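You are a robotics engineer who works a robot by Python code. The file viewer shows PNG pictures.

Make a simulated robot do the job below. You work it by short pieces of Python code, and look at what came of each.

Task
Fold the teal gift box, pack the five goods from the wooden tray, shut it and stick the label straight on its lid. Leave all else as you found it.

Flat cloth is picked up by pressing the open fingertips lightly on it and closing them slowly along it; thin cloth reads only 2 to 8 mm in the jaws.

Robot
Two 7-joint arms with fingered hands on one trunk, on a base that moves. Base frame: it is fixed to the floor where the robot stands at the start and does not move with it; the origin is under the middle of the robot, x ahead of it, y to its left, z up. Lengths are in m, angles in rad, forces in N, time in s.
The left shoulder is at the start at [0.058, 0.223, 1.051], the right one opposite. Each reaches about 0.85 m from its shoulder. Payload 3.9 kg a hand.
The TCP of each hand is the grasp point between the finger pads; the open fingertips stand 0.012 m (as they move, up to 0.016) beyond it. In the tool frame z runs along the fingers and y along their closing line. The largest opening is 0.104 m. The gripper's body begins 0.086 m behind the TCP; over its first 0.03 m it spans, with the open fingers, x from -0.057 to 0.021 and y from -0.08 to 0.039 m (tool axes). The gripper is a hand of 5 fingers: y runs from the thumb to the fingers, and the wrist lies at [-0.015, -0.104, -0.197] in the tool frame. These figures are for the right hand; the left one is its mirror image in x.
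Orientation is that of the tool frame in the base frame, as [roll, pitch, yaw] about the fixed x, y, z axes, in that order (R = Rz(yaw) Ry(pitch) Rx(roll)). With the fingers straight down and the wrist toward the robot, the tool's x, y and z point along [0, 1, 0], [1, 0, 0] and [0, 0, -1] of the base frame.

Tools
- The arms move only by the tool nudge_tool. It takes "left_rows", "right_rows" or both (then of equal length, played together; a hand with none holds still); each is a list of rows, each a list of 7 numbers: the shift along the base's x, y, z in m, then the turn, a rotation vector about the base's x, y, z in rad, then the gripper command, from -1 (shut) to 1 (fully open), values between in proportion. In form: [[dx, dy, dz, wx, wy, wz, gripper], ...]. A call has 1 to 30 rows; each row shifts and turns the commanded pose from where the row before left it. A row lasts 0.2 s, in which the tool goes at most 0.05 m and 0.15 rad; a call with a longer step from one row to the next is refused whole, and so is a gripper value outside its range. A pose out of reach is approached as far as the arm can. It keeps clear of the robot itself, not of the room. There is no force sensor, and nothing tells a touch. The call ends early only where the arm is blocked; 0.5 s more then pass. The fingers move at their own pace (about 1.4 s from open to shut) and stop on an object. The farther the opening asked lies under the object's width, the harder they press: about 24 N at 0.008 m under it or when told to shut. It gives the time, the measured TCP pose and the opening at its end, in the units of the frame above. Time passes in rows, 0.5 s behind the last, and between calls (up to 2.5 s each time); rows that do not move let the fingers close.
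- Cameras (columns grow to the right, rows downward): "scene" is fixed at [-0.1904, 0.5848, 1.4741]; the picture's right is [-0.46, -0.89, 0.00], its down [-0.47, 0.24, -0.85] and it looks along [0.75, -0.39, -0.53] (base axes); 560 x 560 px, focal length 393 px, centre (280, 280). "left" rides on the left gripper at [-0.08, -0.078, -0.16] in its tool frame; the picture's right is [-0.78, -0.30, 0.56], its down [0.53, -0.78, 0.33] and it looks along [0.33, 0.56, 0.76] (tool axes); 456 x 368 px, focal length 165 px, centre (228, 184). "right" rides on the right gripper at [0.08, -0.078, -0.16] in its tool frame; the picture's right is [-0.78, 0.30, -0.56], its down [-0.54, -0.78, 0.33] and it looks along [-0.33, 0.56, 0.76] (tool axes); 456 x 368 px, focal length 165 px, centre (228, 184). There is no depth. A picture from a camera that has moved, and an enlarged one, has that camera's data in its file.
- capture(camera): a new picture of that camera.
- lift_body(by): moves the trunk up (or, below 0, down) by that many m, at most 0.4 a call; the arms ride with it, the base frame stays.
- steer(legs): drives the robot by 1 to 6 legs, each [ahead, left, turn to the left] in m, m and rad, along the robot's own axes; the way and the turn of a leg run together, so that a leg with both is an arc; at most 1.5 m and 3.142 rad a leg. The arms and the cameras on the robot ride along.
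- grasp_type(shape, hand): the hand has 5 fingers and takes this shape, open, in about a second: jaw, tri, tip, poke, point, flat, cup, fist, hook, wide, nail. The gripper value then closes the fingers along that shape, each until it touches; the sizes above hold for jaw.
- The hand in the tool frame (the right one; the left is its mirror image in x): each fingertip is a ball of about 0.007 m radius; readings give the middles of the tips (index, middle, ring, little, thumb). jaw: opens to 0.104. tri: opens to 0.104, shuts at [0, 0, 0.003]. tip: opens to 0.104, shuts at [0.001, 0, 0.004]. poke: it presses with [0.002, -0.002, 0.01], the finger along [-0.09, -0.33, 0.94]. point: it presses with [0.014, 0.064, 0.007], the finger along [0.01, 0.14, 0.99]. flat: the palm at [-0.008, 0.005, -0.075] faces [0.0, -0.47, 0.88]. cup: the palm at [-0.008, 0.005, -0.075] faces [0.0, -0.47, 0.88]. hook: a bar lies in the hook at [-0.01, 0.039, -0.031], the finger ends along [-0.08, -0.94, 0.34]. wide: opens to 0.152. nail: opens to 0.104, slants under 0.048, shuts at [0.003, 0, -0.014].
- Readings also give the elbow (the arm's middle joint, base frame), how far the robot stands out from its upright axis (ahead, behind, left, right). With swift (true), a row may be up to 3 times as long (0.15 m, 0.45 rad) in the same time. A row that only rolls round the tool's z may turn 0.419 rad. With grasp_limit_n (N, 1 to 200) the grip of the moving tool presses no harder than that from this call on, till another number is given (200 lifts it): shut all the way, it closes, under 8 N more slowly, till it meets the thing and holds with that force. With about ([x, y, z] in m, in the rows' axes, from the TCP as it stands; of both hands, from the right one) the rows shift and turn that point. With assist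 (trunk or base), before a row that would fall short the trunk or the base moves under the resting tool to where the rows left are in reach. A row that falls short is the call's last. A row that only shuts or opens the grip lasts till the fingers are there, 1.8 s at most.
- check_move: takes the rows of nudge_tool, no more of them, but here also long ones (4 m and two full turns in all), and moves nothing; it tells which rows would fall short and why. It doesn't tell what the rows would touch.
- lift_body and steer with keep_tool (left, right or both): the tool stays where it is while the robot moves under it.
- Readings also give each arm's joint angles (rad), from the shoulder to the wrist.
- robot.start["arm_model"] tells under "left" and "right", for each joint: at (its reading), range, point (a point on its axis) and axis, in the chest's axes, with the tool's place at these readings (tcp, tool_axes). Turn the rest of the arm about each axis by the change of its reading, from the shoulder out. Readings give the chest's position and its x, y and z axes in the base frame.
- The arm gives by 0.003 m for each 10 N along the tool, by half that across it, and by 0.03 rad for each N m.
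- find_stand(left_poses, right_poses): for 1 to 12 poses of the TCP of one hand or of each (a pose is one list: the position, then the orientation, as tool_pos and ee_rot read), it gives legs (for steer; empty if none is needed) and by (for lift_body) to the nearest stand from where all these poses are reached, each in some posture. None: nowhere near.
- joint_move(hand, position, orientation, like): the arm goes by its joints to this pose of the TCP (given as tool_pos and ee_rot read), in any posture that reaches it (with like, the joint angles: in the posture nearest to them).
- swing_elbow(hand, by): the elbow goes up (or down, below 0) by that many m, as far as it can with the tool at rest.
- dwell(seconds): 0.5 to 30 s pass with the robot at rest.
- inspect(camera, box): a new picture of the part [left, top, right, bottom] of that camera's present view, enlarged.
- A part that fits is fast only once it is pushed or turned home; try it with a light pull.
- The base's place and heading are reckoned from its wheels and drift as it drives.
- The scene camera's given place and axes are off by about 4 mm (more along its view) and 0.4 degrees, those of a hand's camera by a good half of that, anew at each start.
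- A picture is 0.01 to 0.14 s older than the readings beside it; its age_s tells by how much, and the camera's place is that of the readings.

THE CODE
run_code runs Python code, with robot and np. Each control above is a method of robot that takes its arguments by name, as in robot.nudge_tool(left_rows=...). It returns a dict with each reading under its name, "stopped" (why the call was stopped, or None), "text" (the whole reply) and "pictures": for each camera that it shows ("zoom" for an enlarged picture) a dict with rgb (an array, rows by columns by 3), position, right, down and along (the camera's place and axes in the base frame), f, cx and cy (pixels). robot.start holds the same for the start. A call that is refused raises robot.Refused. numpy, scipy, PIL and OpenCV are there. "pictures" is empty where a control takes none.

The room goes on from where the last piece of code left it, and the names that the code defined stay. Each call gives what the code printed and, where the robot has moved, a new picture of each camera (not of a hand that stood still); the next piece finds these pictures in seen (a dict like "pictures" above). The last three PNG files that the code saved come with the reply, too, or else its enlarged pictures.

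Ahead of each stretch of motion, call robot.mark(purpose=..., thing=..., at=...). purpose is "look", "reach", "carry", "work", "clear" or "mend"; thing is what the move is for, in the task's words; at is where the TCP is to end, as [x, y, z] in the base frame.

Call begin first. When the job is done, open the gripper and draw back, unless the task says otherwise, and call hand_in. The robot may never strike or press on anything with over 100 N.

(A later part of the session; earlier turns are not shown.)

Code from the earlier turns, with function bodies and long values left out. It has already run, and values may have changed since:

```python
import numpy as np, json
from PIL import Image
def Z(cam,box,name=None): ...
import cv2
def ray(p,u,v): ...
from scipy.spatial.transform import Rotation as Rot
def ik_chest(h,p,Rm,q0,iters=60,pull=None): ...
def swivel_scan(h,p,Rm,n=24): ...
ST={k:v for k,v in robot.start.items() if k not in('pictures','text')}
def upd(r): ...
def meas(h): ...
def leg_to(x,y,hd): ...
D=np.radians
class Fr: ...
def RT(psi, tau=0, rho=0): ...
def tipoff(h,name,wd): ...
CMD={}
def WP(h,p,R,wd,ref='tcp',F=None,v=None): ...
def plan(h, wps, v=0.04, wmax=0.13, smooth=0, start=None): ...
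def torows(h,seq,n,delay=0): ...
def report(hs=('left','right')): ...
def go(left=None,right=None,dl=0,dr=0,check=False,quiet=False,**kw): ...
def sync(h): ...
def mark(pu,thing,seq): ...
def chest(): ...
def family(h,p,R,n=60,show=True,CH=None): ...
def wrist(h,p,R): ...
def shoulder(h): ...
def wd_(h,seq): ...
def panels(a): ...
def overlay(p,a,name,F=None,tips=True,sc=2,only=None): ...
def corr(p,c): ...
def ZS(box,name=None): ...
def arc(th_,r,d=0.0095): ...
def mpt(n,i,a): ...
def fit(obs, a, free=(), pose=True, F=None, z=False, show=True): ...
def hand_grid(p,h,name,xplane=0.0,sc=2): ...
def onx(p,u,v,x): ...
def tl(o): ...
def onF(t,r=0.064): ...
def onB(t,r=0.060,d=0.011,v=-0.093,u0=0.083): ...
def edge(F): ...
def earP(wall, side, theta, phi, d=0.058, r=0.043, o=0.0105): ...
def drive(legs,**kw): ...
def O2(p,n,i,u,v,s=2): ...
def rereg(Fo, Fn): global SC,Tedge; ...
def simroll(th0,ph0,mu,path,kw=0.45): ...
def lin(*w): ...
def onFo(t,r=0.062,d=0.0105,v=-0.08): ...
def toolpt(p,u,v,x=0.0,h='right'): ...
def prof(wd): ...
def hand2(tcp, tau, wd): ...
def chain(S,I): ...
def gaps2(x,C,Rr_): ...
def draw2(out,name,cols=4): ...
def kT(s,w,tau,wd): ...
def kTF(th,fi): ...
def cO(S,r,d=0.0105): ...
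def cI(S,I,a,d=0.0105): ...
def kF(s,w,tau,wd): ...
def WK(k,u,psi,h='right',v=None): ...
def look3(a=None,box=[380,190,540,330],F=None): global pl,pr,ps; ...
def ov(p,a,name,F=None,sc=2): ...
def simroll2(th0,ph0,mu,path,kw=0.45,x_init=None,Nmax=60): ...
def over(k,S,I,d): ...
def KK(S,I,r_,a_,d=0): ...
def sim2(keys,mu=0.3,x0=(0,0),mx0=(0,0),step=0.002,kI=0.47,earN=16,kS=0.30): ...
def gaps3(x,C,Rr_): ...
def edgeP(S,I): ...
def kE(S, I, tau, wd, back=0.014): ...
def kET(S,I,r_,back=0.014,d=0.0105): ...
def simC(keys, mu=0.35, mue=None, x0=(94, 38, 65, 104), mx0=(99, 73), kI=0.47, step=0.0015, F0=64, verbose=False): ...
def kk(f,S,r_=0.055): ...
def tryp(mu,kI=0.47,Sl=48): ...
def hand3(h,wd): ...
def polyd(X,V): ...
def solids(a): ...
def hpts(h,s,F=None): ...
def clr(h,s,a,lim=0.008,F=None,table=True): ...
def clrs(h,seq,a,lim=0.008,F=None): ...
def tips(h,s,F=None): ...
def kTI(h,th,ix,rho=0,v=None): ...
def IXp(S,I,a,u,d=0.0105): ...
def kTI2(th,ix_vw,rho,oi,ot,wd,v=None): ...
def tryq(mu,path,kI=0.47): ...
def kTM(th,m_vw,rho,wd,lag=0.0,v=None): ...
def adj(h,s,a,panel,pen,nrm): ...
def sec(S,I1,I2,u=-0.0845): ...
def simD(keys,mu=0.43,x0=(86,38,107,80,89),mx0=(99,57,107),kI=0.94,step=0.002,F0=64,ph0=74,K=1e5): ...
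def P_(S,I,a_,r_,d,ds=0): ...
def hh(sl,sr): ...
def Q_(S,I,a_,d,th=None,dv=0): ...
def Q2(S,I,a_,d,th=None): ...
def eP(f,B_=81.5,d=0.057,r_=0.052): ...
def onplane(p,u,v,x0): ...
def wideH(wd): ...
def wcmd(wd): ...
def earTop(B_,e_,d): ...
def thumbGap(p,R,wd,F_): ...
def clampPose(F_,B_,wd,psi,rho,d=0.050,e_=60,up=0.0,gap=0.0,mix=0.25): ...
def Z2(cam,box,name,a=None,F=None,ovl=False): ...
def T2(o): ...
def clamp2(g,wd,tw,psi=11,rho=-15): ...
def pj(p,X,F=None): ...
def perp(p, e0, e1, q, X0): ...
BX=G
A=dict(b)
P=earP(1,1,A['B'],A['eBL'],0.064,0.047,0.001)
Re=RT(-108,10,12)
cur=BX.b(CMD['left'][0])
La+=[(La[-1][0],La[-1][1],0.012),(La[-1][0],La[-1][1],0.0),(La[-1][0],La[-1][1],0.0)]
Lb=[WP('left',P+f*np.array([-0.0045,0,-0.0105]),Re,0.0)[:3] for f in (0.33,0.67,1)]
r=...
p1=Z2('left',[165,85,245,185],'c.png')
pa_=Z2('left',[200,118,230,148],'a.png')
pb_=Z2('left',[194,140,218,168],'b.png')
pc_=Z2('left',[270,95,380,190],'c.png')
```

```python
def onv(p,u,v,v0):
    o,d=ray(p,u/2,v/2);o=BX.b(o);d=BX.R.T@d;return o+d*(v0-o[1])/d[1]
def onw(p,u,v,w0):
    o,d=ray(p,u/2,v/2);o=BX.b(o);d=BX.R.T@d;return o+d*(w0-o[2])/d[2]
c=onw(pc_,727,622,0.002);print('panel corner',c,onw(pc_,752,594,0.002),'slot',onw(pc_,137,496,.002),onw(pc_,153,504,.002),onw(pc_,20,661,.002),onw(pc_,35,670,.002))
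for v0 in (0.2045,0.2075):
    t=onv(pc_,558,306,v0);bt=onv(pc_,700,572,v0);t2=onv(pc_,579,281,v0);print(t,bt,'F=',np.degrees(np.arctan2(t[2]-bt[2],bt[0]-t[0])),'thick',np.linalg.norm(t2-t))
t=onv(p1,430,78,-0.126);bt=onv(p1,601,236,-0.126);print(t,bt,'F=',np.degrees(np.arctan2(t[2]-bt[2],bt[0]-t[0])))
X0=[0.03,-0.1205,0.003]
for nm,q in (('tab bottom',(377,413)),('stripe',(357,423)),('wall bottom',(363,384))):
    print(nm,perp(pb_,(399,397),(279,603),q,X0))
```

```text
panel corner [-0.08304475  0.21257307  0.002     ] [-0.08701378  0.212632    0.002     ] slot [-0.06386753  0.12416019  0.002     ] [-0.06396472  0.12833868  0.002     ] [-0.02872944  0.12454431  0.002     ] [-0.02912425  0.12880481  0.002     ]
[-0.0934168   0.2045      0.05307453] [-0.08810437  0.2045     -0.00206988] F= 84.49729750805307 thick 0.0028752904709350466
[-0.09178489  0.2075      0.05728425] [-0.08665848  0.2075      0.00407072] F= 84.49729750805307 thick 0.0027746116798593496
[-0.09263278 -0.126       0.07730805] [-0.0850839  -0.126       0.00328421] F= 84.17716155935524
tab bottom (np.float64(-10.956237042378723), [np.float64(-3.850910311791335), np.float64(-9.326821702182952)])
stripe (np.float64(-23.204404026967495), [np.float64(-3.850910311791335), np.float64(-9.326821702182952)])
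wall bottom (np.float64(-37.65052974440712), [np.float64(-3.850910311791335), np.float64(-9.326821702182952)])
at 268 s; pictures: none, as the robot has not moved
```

```python
cur=BX.b(CMD['right'][0])
Rs=[(BX.w(cur+[0,0.001,0]),CMD['right'][1],0.024),(BX.w(cur+[0,0.002,0]),CMD['right'][1],0.030)]
mark('work','right side wall of the gift box (try whether it holds)',Rs)
r=go(None,Rs)
print(ST['right_fingertips'])
p2=Z2('scene',[430,255,465,285],'a.png')
p3=Z2('right',[190,160,270,240],'b.png')
p1=Z2('left',[165,85,245,185],'c.png')
```

```text
left tcp [0.027  0.1567 0.0496] err mm [-2.  -2.4  4.6] rot deg [-0.6 -0.5 -0.4] w 0.0086 elbow [-0.224  0.421  0.202] q [1.532, 0.599, -1.229, 0.998, 2.1, -1.351, -1.536]
    idx [0.0188 0.1498 0.0465] mid [0.0333 0.1437 0.0509] thumb [0.027  0.1592 0.0493]
right tcp [-0.0576 -0.1272  0.0254] err mm [-0.5 -0.3  0.4] rot deg [-0.1  0.2  0.1] w 0.0301 elbow [-0.321 -0.294  0.141] q [1.311, 0.379, -0.737, 1.054, 1.56, -1.71, -1.25]
    idx [-0.0657 -0.1044  0.0229] mid [-0.0493 -0.1041  0.0226] thumb [-0.0562 -0.15    0.0215]
t 269.4 chest [-0.0468, -0.2389, 1.0577]
[[0.0063, 0.0233, 0.0037], [-0.0101, 0.0222, 0.0039], [-0.0285, 0.0221, -0.0004], [-0.0421, 0.0255, -0.0125], [0.0005, -0.023, 0.0027]]
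at 269 s; pictures: scene, right, a.png, b.png, c.png
```

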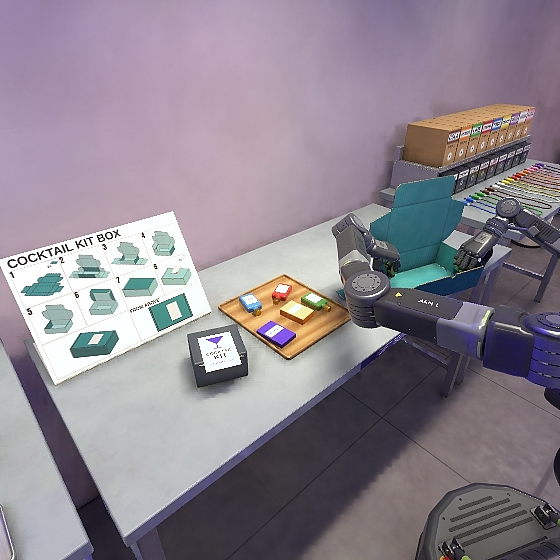

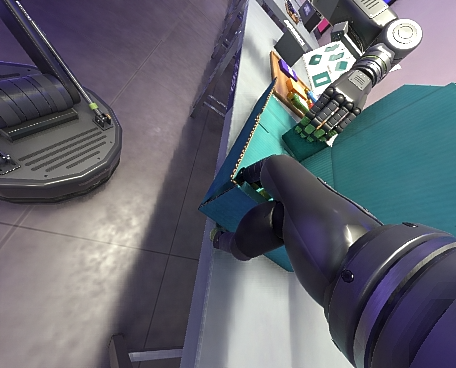

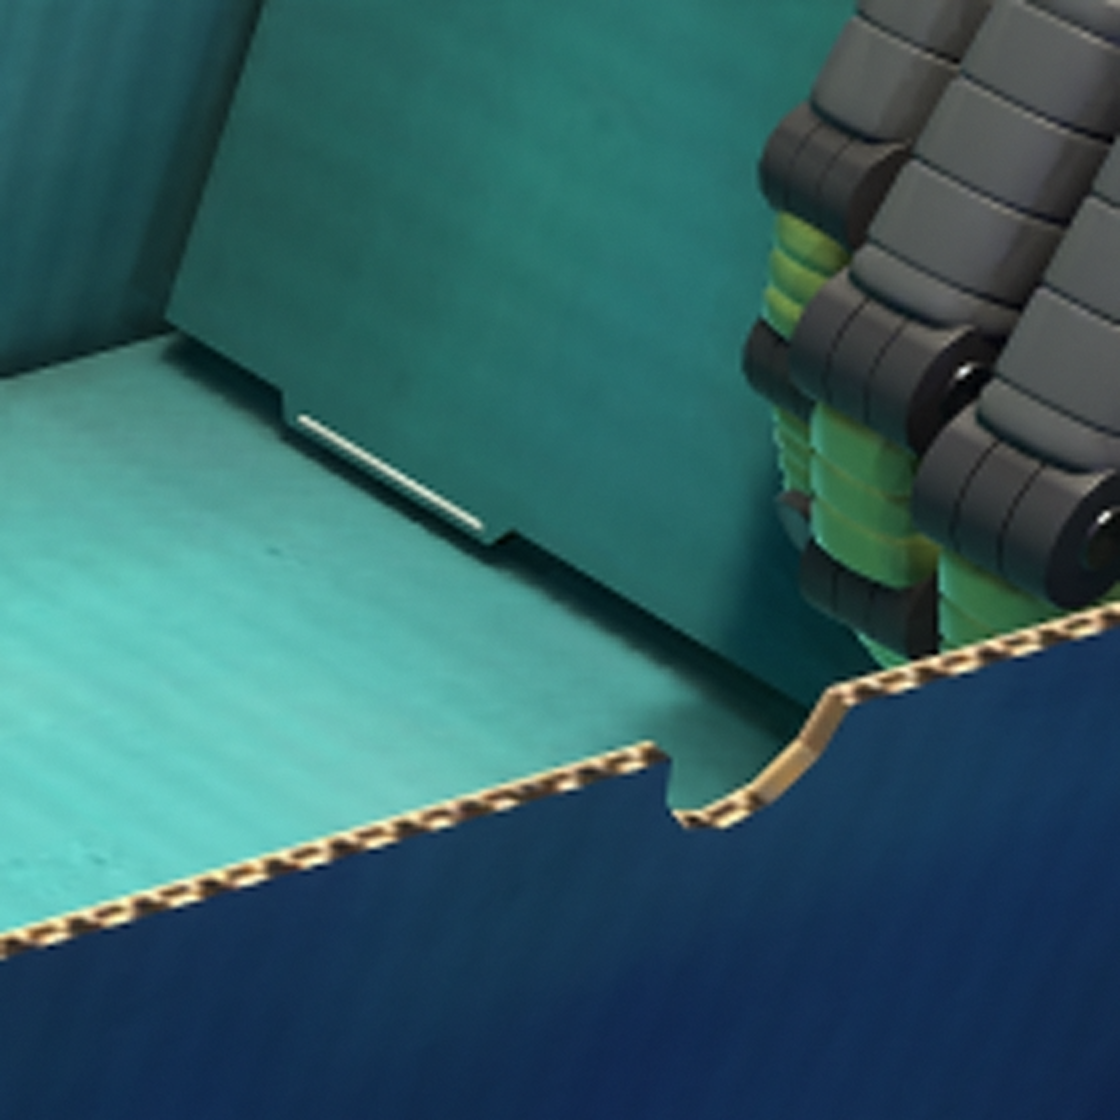

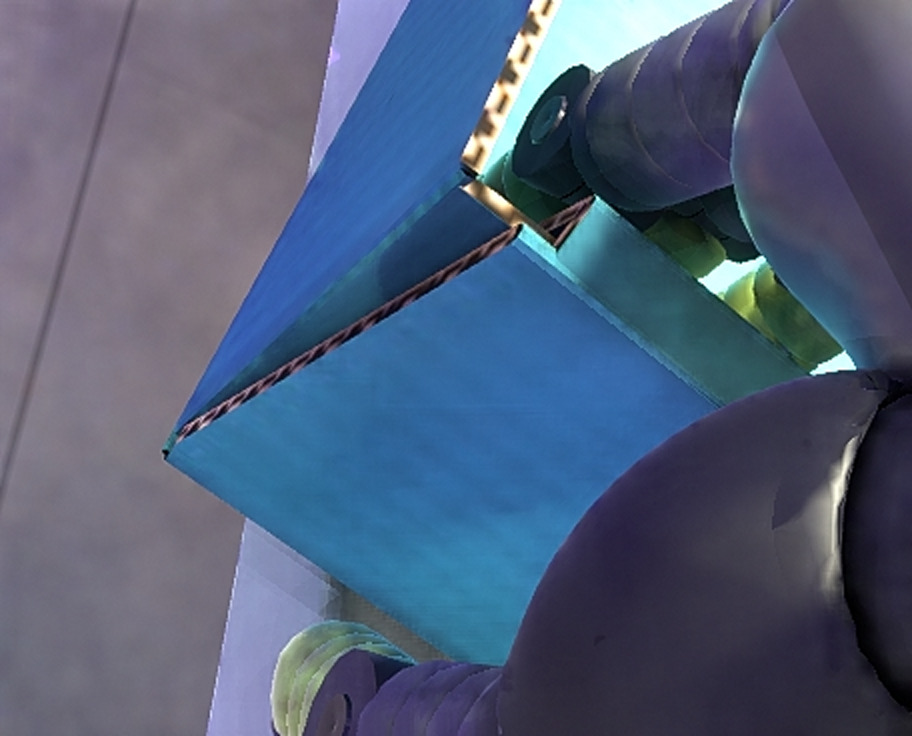

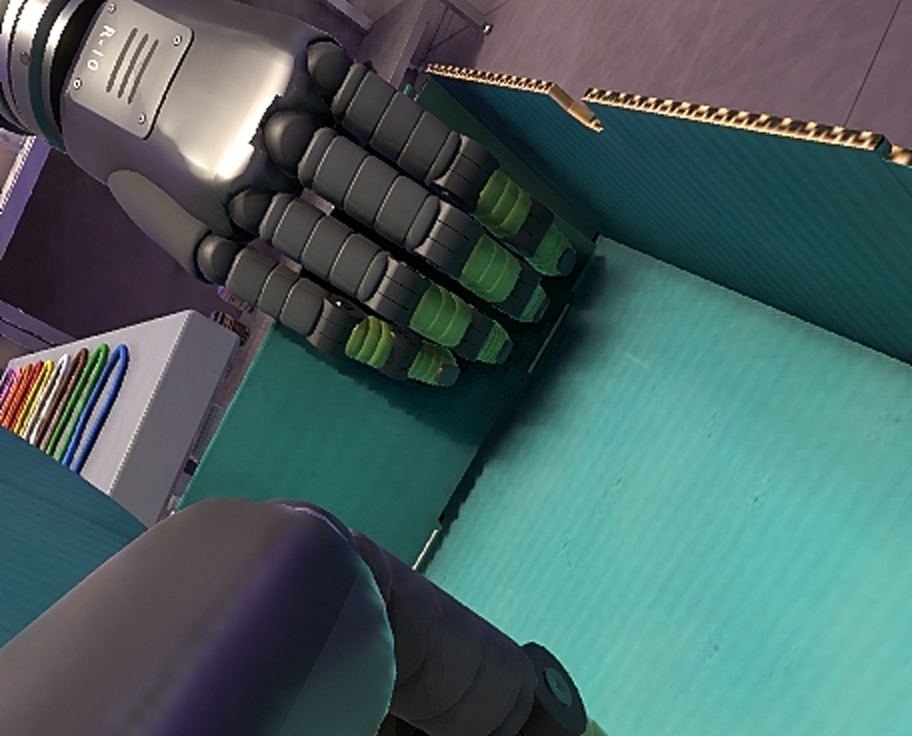

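```python
r=upd(robot.dwell(seconds=5))
report();print(ST['right_fingertips'],ST['left_fingertips'])
p2=Z2('scene',[430,255,465,285],'a.png')
p3=Z2('right',[190,160,270,240],'b.png')
p1=Z2('left',[195,110,235,150],'c.png')
```

```text
left tcp [0.0269 0.1567 0.0493] err mm [-2.1 -2.4  4.3] rot deg [-0.5 -0.4 -0.4] w 0.0088 elbow [-0.224  0.421  0.202] q [1.532, 0.599, -1.23, 0.998, 2.1, -1.353, -1.536]
    idx [0.0201 0.1486 0.0469] mid [0.0339 0.1438 0.0513] thumb [0.0269 0.1592 0.049 ]
right tcp [-0.0575 -0.1273  0.0254] err mm [-0.4 -0.4  0.4] rot deg [-0.1  0.2  0.1] w 0.0302 elbow [-0.321 -0.294  0.141] q [1.311, 0.38, -0.737, 1.054, 1.56, -1.71, -1.248]
    idx [-0.0655 -0.106   0.0227] mid [-0.0474 -0.104   0.0223] thumb [-0.0561 -0.1501  0.0215]
t 274.4 chest [-0.0467, -0.2389, 1.0577]
[[0.0063, 0.0217, 0.0038], [-0.0119, 0.0223, 0.0042], [-0.0285, 0.0221, -0.0004], [-0.0421, 0.0255, -0.0125], [0.0005, -0.023, 0.0027]] [[-0.0043, 0.0094, 0.0032], [0.0109, 0.0098, 0.0022], [0.0284, 0.0114, 0.001], [0.0436, 0.0131, -0.0112], [-0.0008, -0.0024, -0.0003]]
at 274 s; pictures: scene, a.png, b.png, c.png
```

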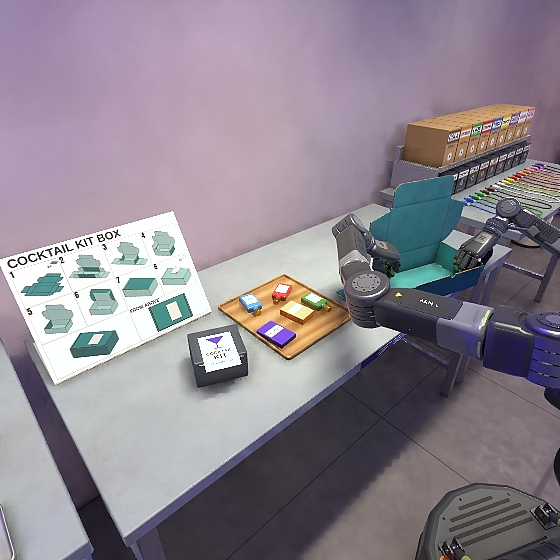

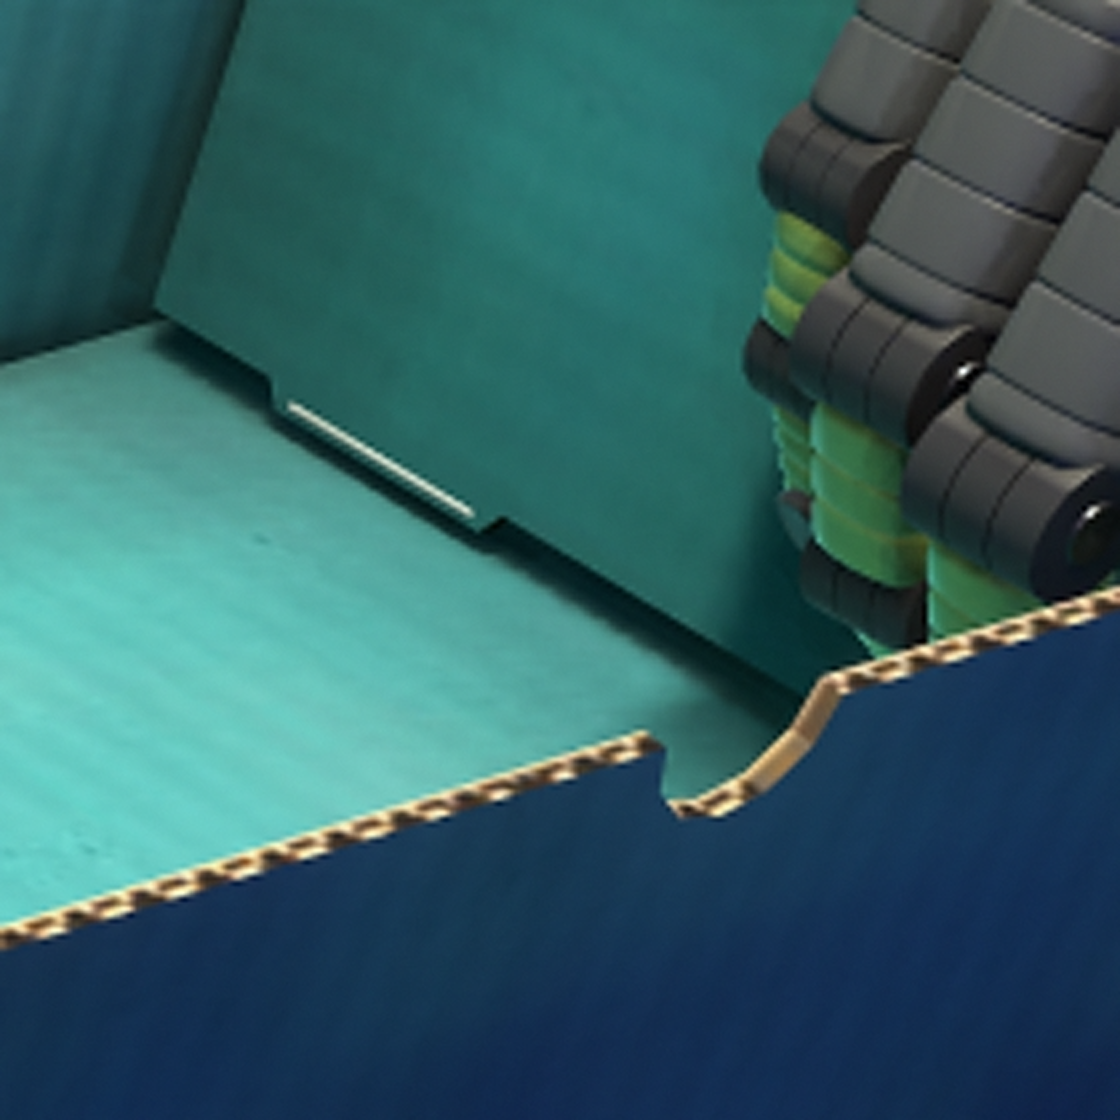

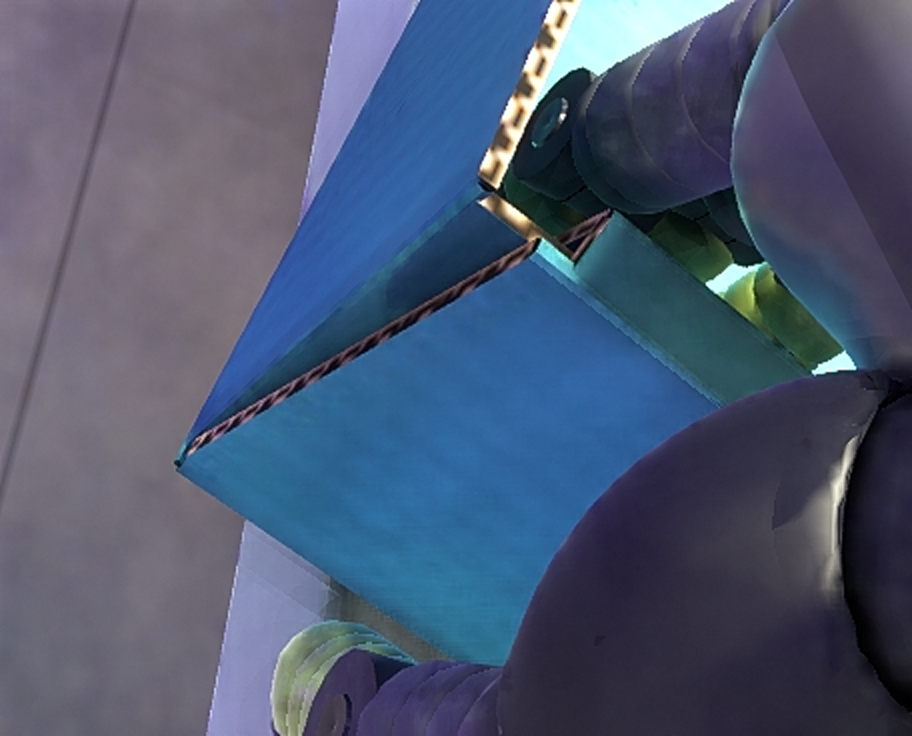

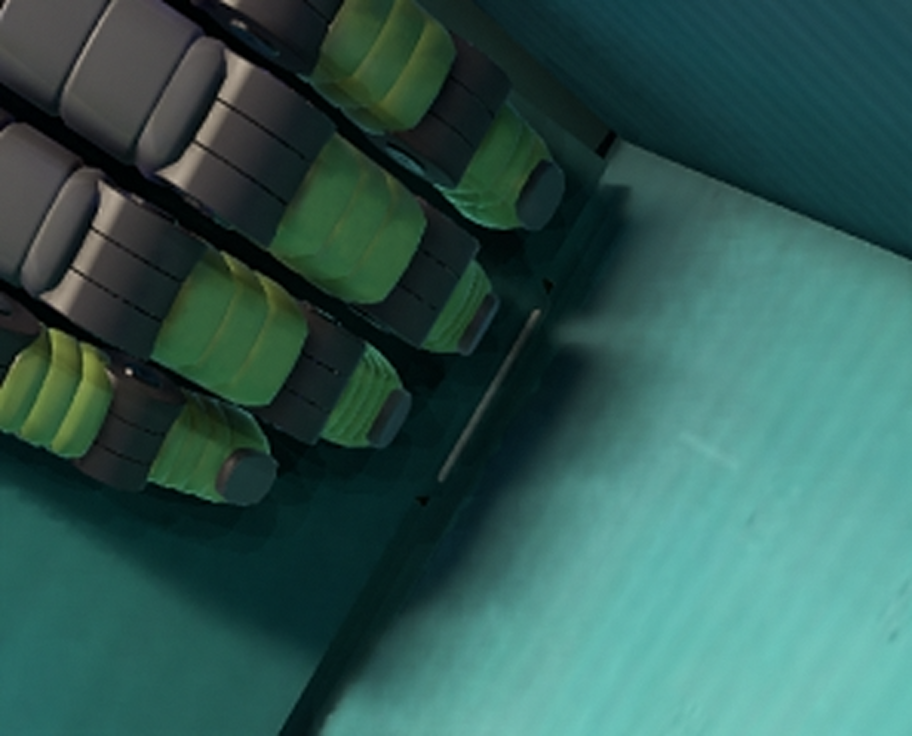

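```python
look3(dict(A,B=89,F=84.3,IR=173),box=[335,170,515,345])
pc_=Z('left',[270,95,380,190])
obs=[O2(p3,'SR',0,186,456),O2(p3,'SR',1,538,243),O2(p3,'F',3,499,187)]
print(np.round([pj(p3,panels(A)['SR'][0]),pj(p3,panels(A)['SR'][1])]))
Image.fromarray(cv2.resize(pc_['rgb'],None,fx=2,fy=2,interpolation=cv2.INTER_CUBIC)).save('ll.png')
```

```text
[[146. 459.]
 [500. 250.]]
at 274 s; pictures: rr.png, ss.png, ll.png
```

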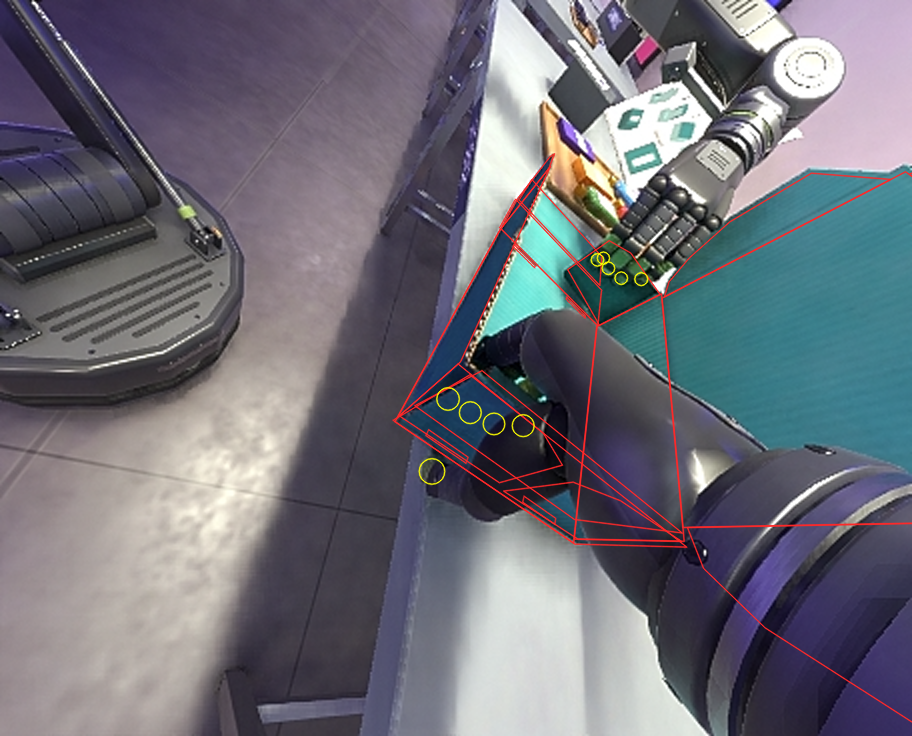

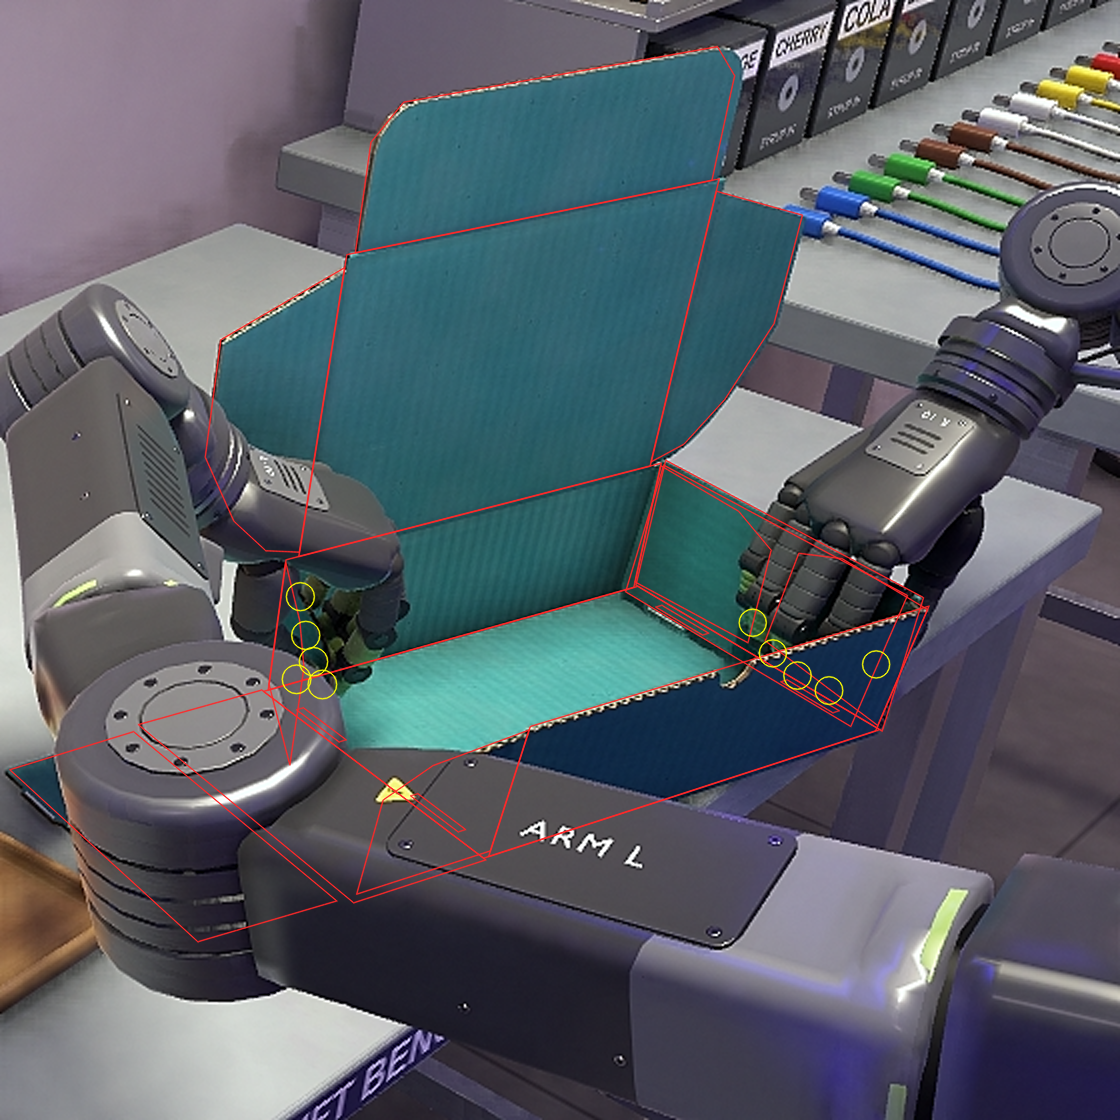

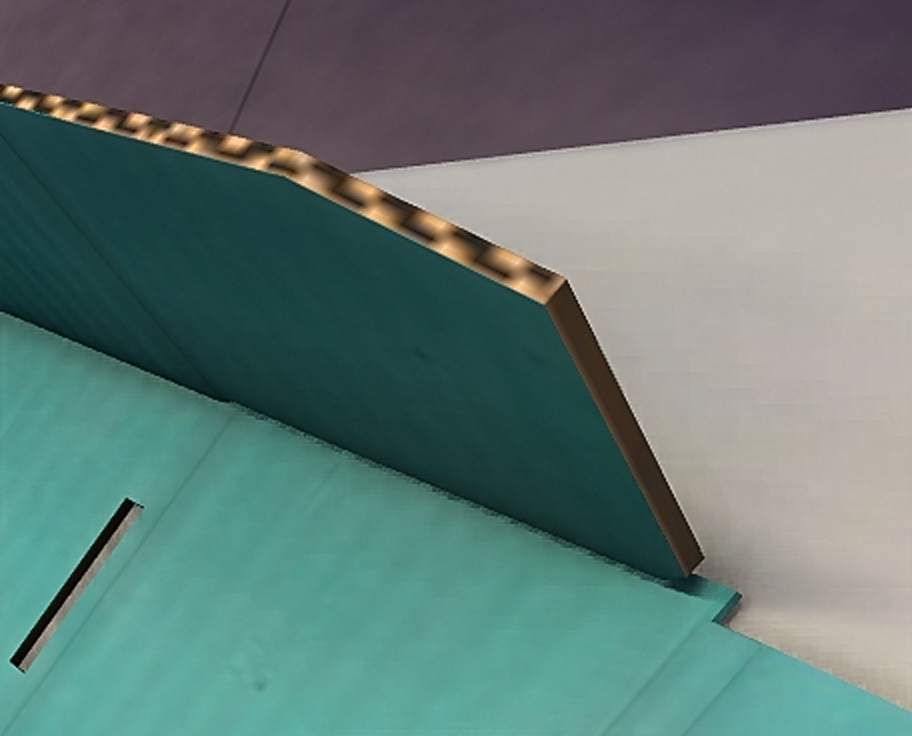

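```python
cur=BX.b(CMD['right'][0]);Rc=BX.R.T@CMD['right'][1];ps0=np.degrees(np.arctan2(Rc[1,1],Rc[0,1]));print(cur,ps0)
def RTr(psi,tau,lean):  # lean about the box's v axis: wrist toward the front for lean>0
    return Rot.from_euler('y',-D(lean)).as_matrix()@RT(psi,tau)
print(np.round(RTr(90,3,30),2),np.round(RT(90,3,-30),2))
tgt=np.array([-0.024,-0.1275,0.029])
Rs=[]
for f,wd in ((0.17,0.03),(0.34,0.03),(0.5,0.03),(0.67,0.03),(0.84,0.026),(1,0.016),(1,0.0),(1,0.0)):
    Rs.append(WP('right',cur+(tgt-cur)*f,RTr(ps0+(91-ps0)*f,3,30*f),wd)[:3])
r=go(None,Rs,check=True)
if 'every row' in r['text']:
    mark('work','right side wall of the gift box (press its tabs home)',Rs)
    r=go(None,Rs,grasp_limit_n=12)
    print(ST['right_fingertips'])
    p2=Z2('scene',[430,235,500,305],'a.png')
    p3=Z2('right',[170,130,310,260],'b.png')
    p1=Z2('left',[155,75,245,185],'c.png')
```

```text
[-0.05705099 -0.12693405  0.02499998] 94.4782390738634
[[-0.87 -0.03  0.5 ]
 [ 0.    1.    0.05]
 [-0.5   0.05 -0.86]] [[-0.87 -0.03  0.5 ]
 [ 0.    1.    0.05]
 [-0.5   0.05 -0.86]]
8 rows: every row is in reach
right fingertips at the last pose, as now bent (base frame): [[0.512, -0.446, 0.823], [0.528, -0.446, 0.832], [0.54, -0.446, 0.844], [0.547, -0.444, 0.862], [0.517, -0.491, 0.825]]
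left tcp [0.0289 0.1576 0.0488] err mm [-0.1 -1.6  3.8] rot deg [-0.5 -0.3 -0.1] w 0.0098 elbow [-0.226  0.425  0.206] q [1.531, 0.599, -1.23, 0.993, 2.1, -1.351, -1.534]
    idx [0.0221 0.1494 0.0464] mid [0.036  0.1447 0.0508] thumb [0.0289 0.1601 0.0485]
right tcp [-0.0266 -0.1287  0.0299] err mm [-2.6 -1.2  0.9] rot deg [-0.   0.5 -0.4] w 0.0156 elbow [-0.374 -0.334  0.095] q [1.098, 0.524, -0.635, 1.464, 1.398, -1.314, -1.351]
    idx [-0.0308 -0.1168  0.0245] mid [-0.016  -0.1154  0.0336] thumb [-0.0282 -0.1371  0.0276]
t 276.8 chest [-0.0471, -0.239, 1.0577]
[[0.0062, 0.0118, 0.0032], [-0.0112, 0.013, 0.0026], [-0.0277, 0.0162, -0.0007], [-0.0431, 0.0126, -0.0114], [0.0026, -0.0084, 0.0008]]
at 277 s; pictures: scene, right, a.png, b.png, c.png
```

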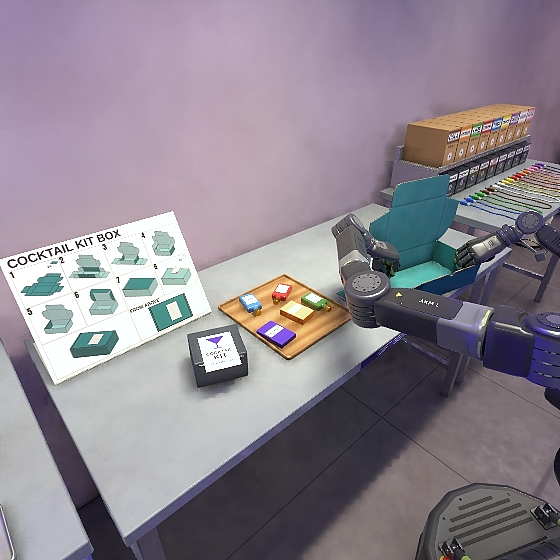

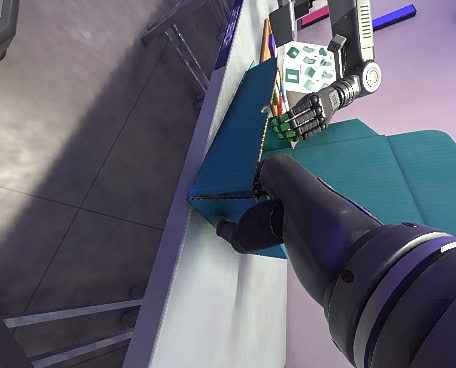

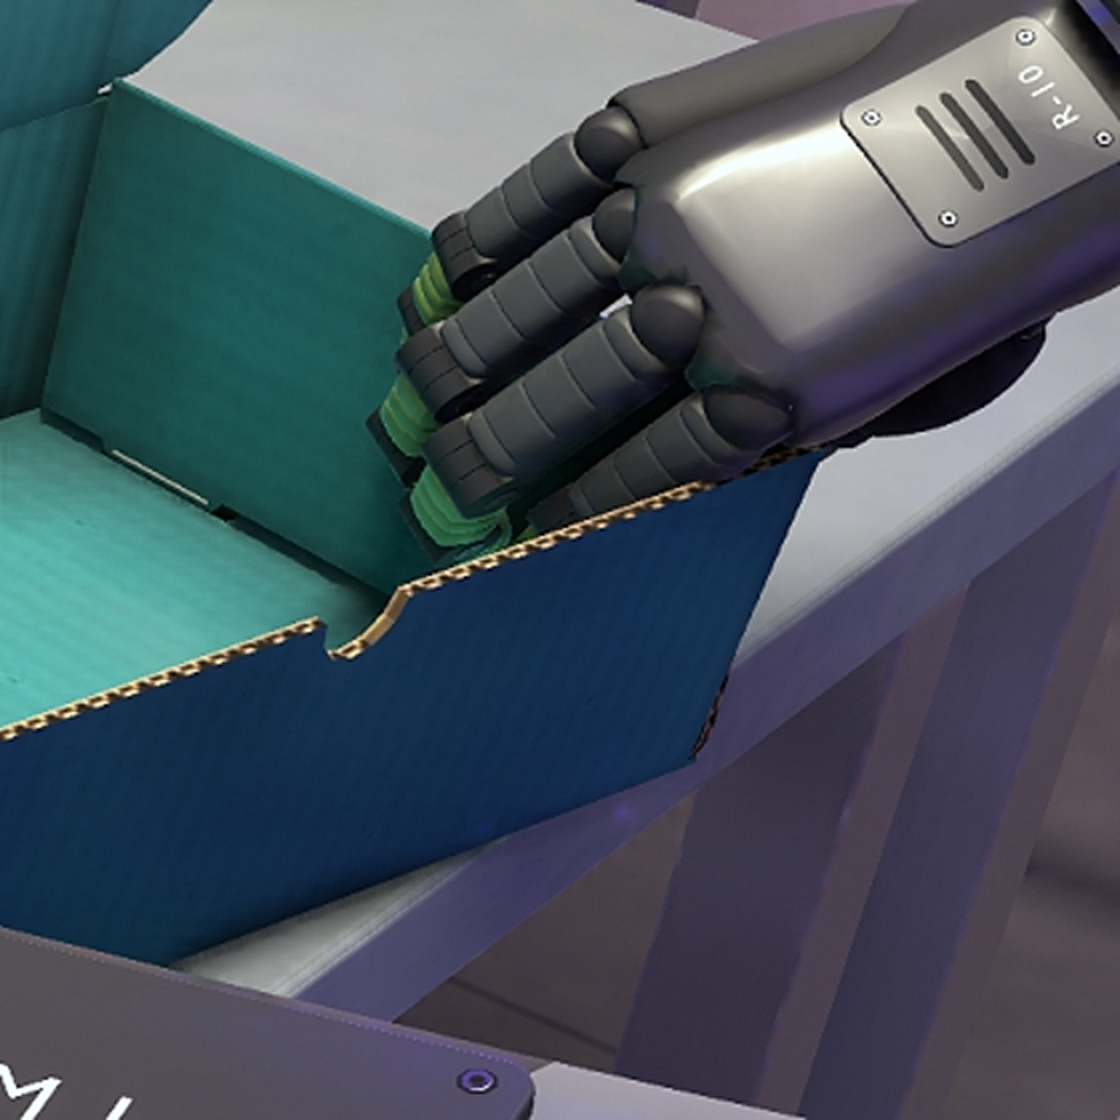

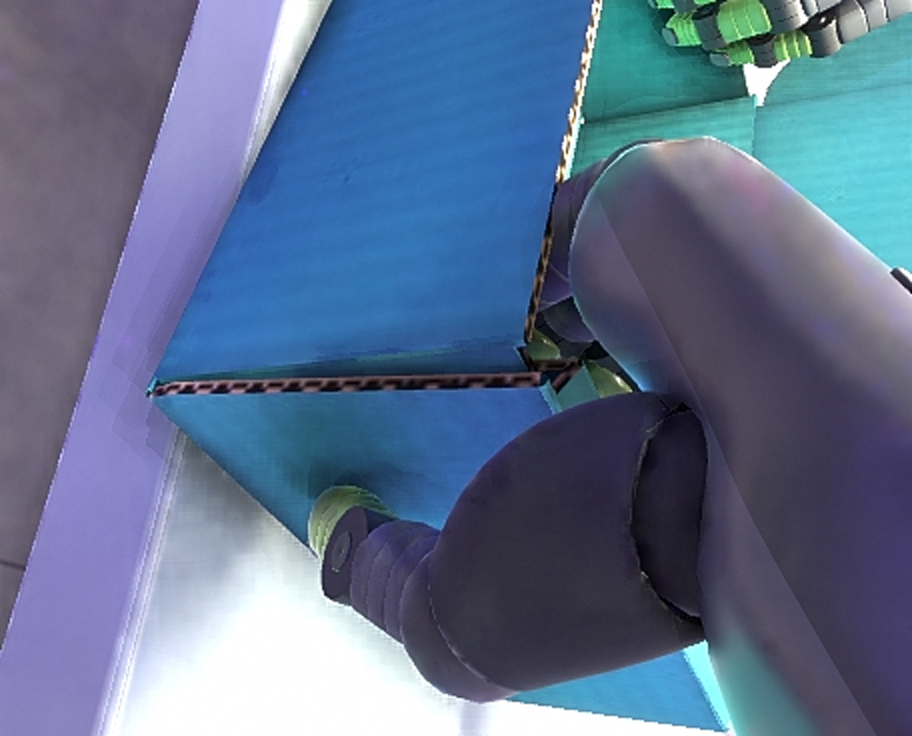

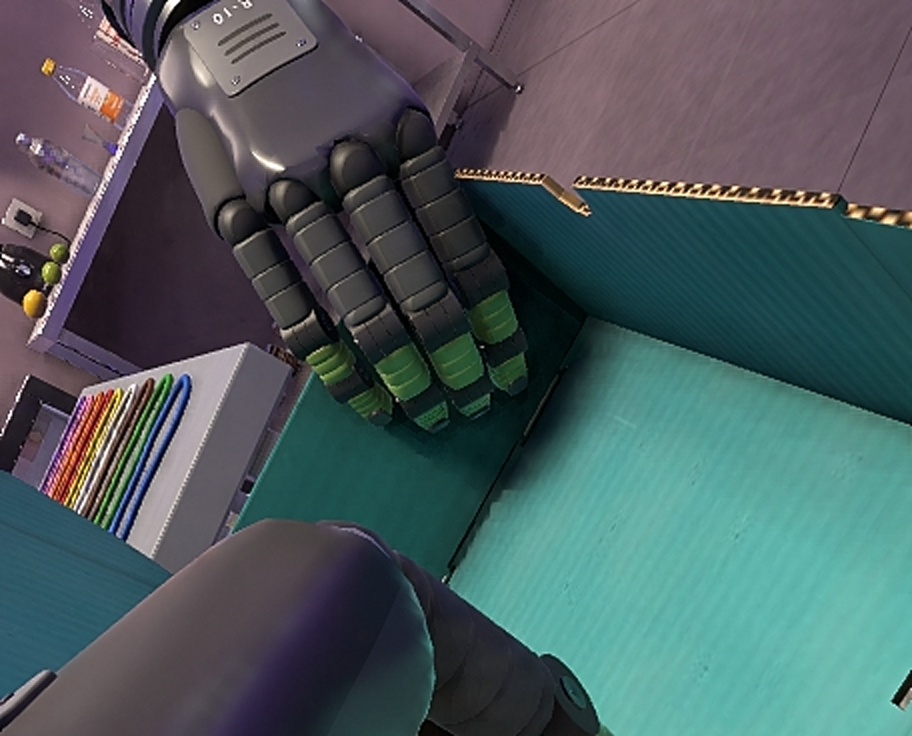

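```python
pl=robot.capture(camera='left')['pictures']['left'];pr=robot.capture(camera='right')['pictures']['right'];ps=ZS([335,170,515,345])
obs=[O2(p2,'F',0,693,757),O2(p2,'slotR1',0,221,520),O2(p2,'slotR1',3,103,450),O2(p1,'F',0,587,316),O2(p1,'F',3,457,177),O2(p3,'SR',0,157,388),O2(p3,'SR',1,540,378),O2(p3,'F',3,531,340),O2(p2,'B',3,100,92)]
pc_=Z2('left',[255,95,385,200],'a.png')
overlay(ps,dict(A,B=89,F=84.3),'ss.png')
```

```text
at 277 s; pictures: a.png, ss.png
```

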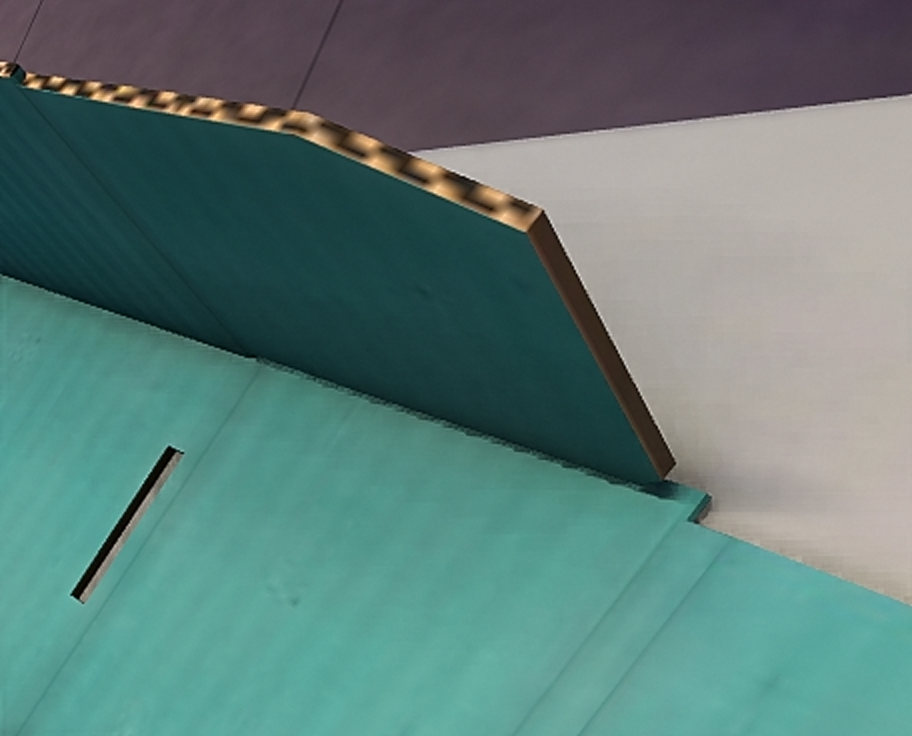

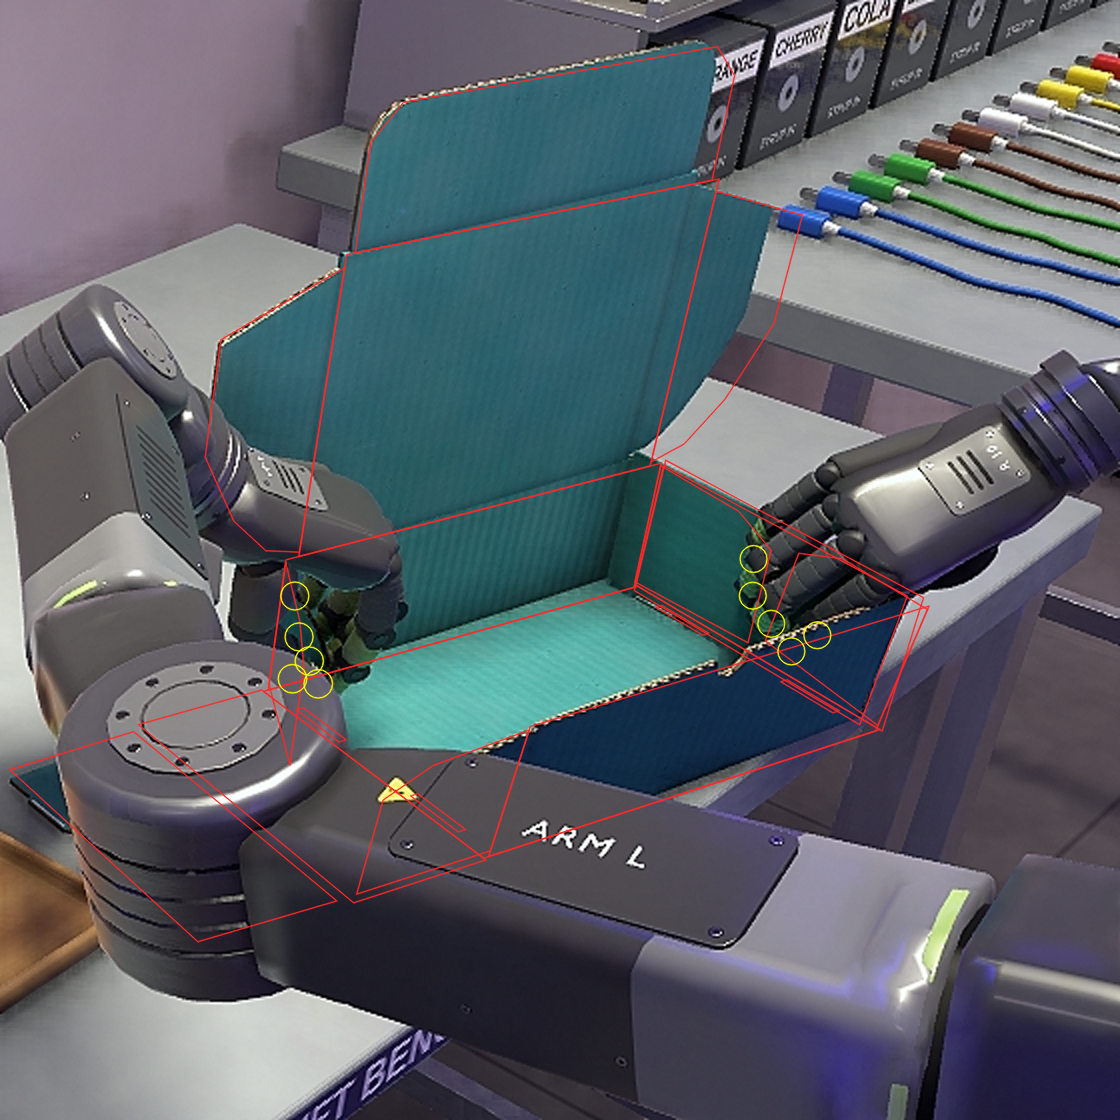

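```python
obs+=[O2(pc_,'slotL0',0,169,446),O2(pc_,'slotL0',2,83,603),O2(pc_,'eFL',2,528,233),O2(ps,'lid',2,343,254),O2(ps,'fL',4,222,346),O2(ps,'fR',4,770,208),O2(ps,'lid',3,696,175)]
G,b=fit(obs,dict(A,B=89,F=84.3),['B','F','lid'],pose=True)
BX=G;A=dict(b);report()
overlay(ps,A,'ss.png');overlay(pr,A,'rr.png')
```

```text
shift [ 0.0091  0.0017 -0.    ] turn 3.25 heading 1.3 {'B': np.float64(89.8), 'F': np.float64(83.3), 'lid': np.float64(2.4)} res mm [ -3.9  -0.3  -0.9   0.3  -2.4   0.6   0.2  -1.6 -10.3  -4.3  -2.7  -2.1
  -0.3  -1.6  -1.8  -2.9   0.6  -1.   -2.9  -0.7  -2.2  -1.4  -3.   -2.4
  -0.6   2.4  -1.4   0.4   0.8   0.   -0.4  -0.2]
left tcp [0.0286 0.1546 0.0488] err mm [-0.2 -1.5  3.8] rot deg [-0.5 -0.3 -0.1] w 0.0098 elbow [-0.211  0.436  0.206] q [1.531, 0.599, -1.23, 0.993, 2.1, -1.351, -1.534]
    idx [0.0214 0.1468 0.0464] mid [0.035  0.1413 0.0508] thumb [0.0288 0.1571 0.0485]
right tcp [-0.043  -0.1281  0.0299] err mm [-2.7 -1.   0.9] rot deg [-0.   0.5 -0.4] w 0.0156 elbow [-0.401 -0.313  0.095] q [1.098, 0.524, -0.635, 1.464, 1.398, -1.314, -1.351]
    idx [-0.0465 -0.116   0.0245] mid [-0.0317 -0.1155  0.0336] thumb [-0.0451 -0.1364  0.0276]
t 276.8 chest [-0.0471, -0.239, 1.0577]
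at 277 s; pictures: ss.png, rr.png
```

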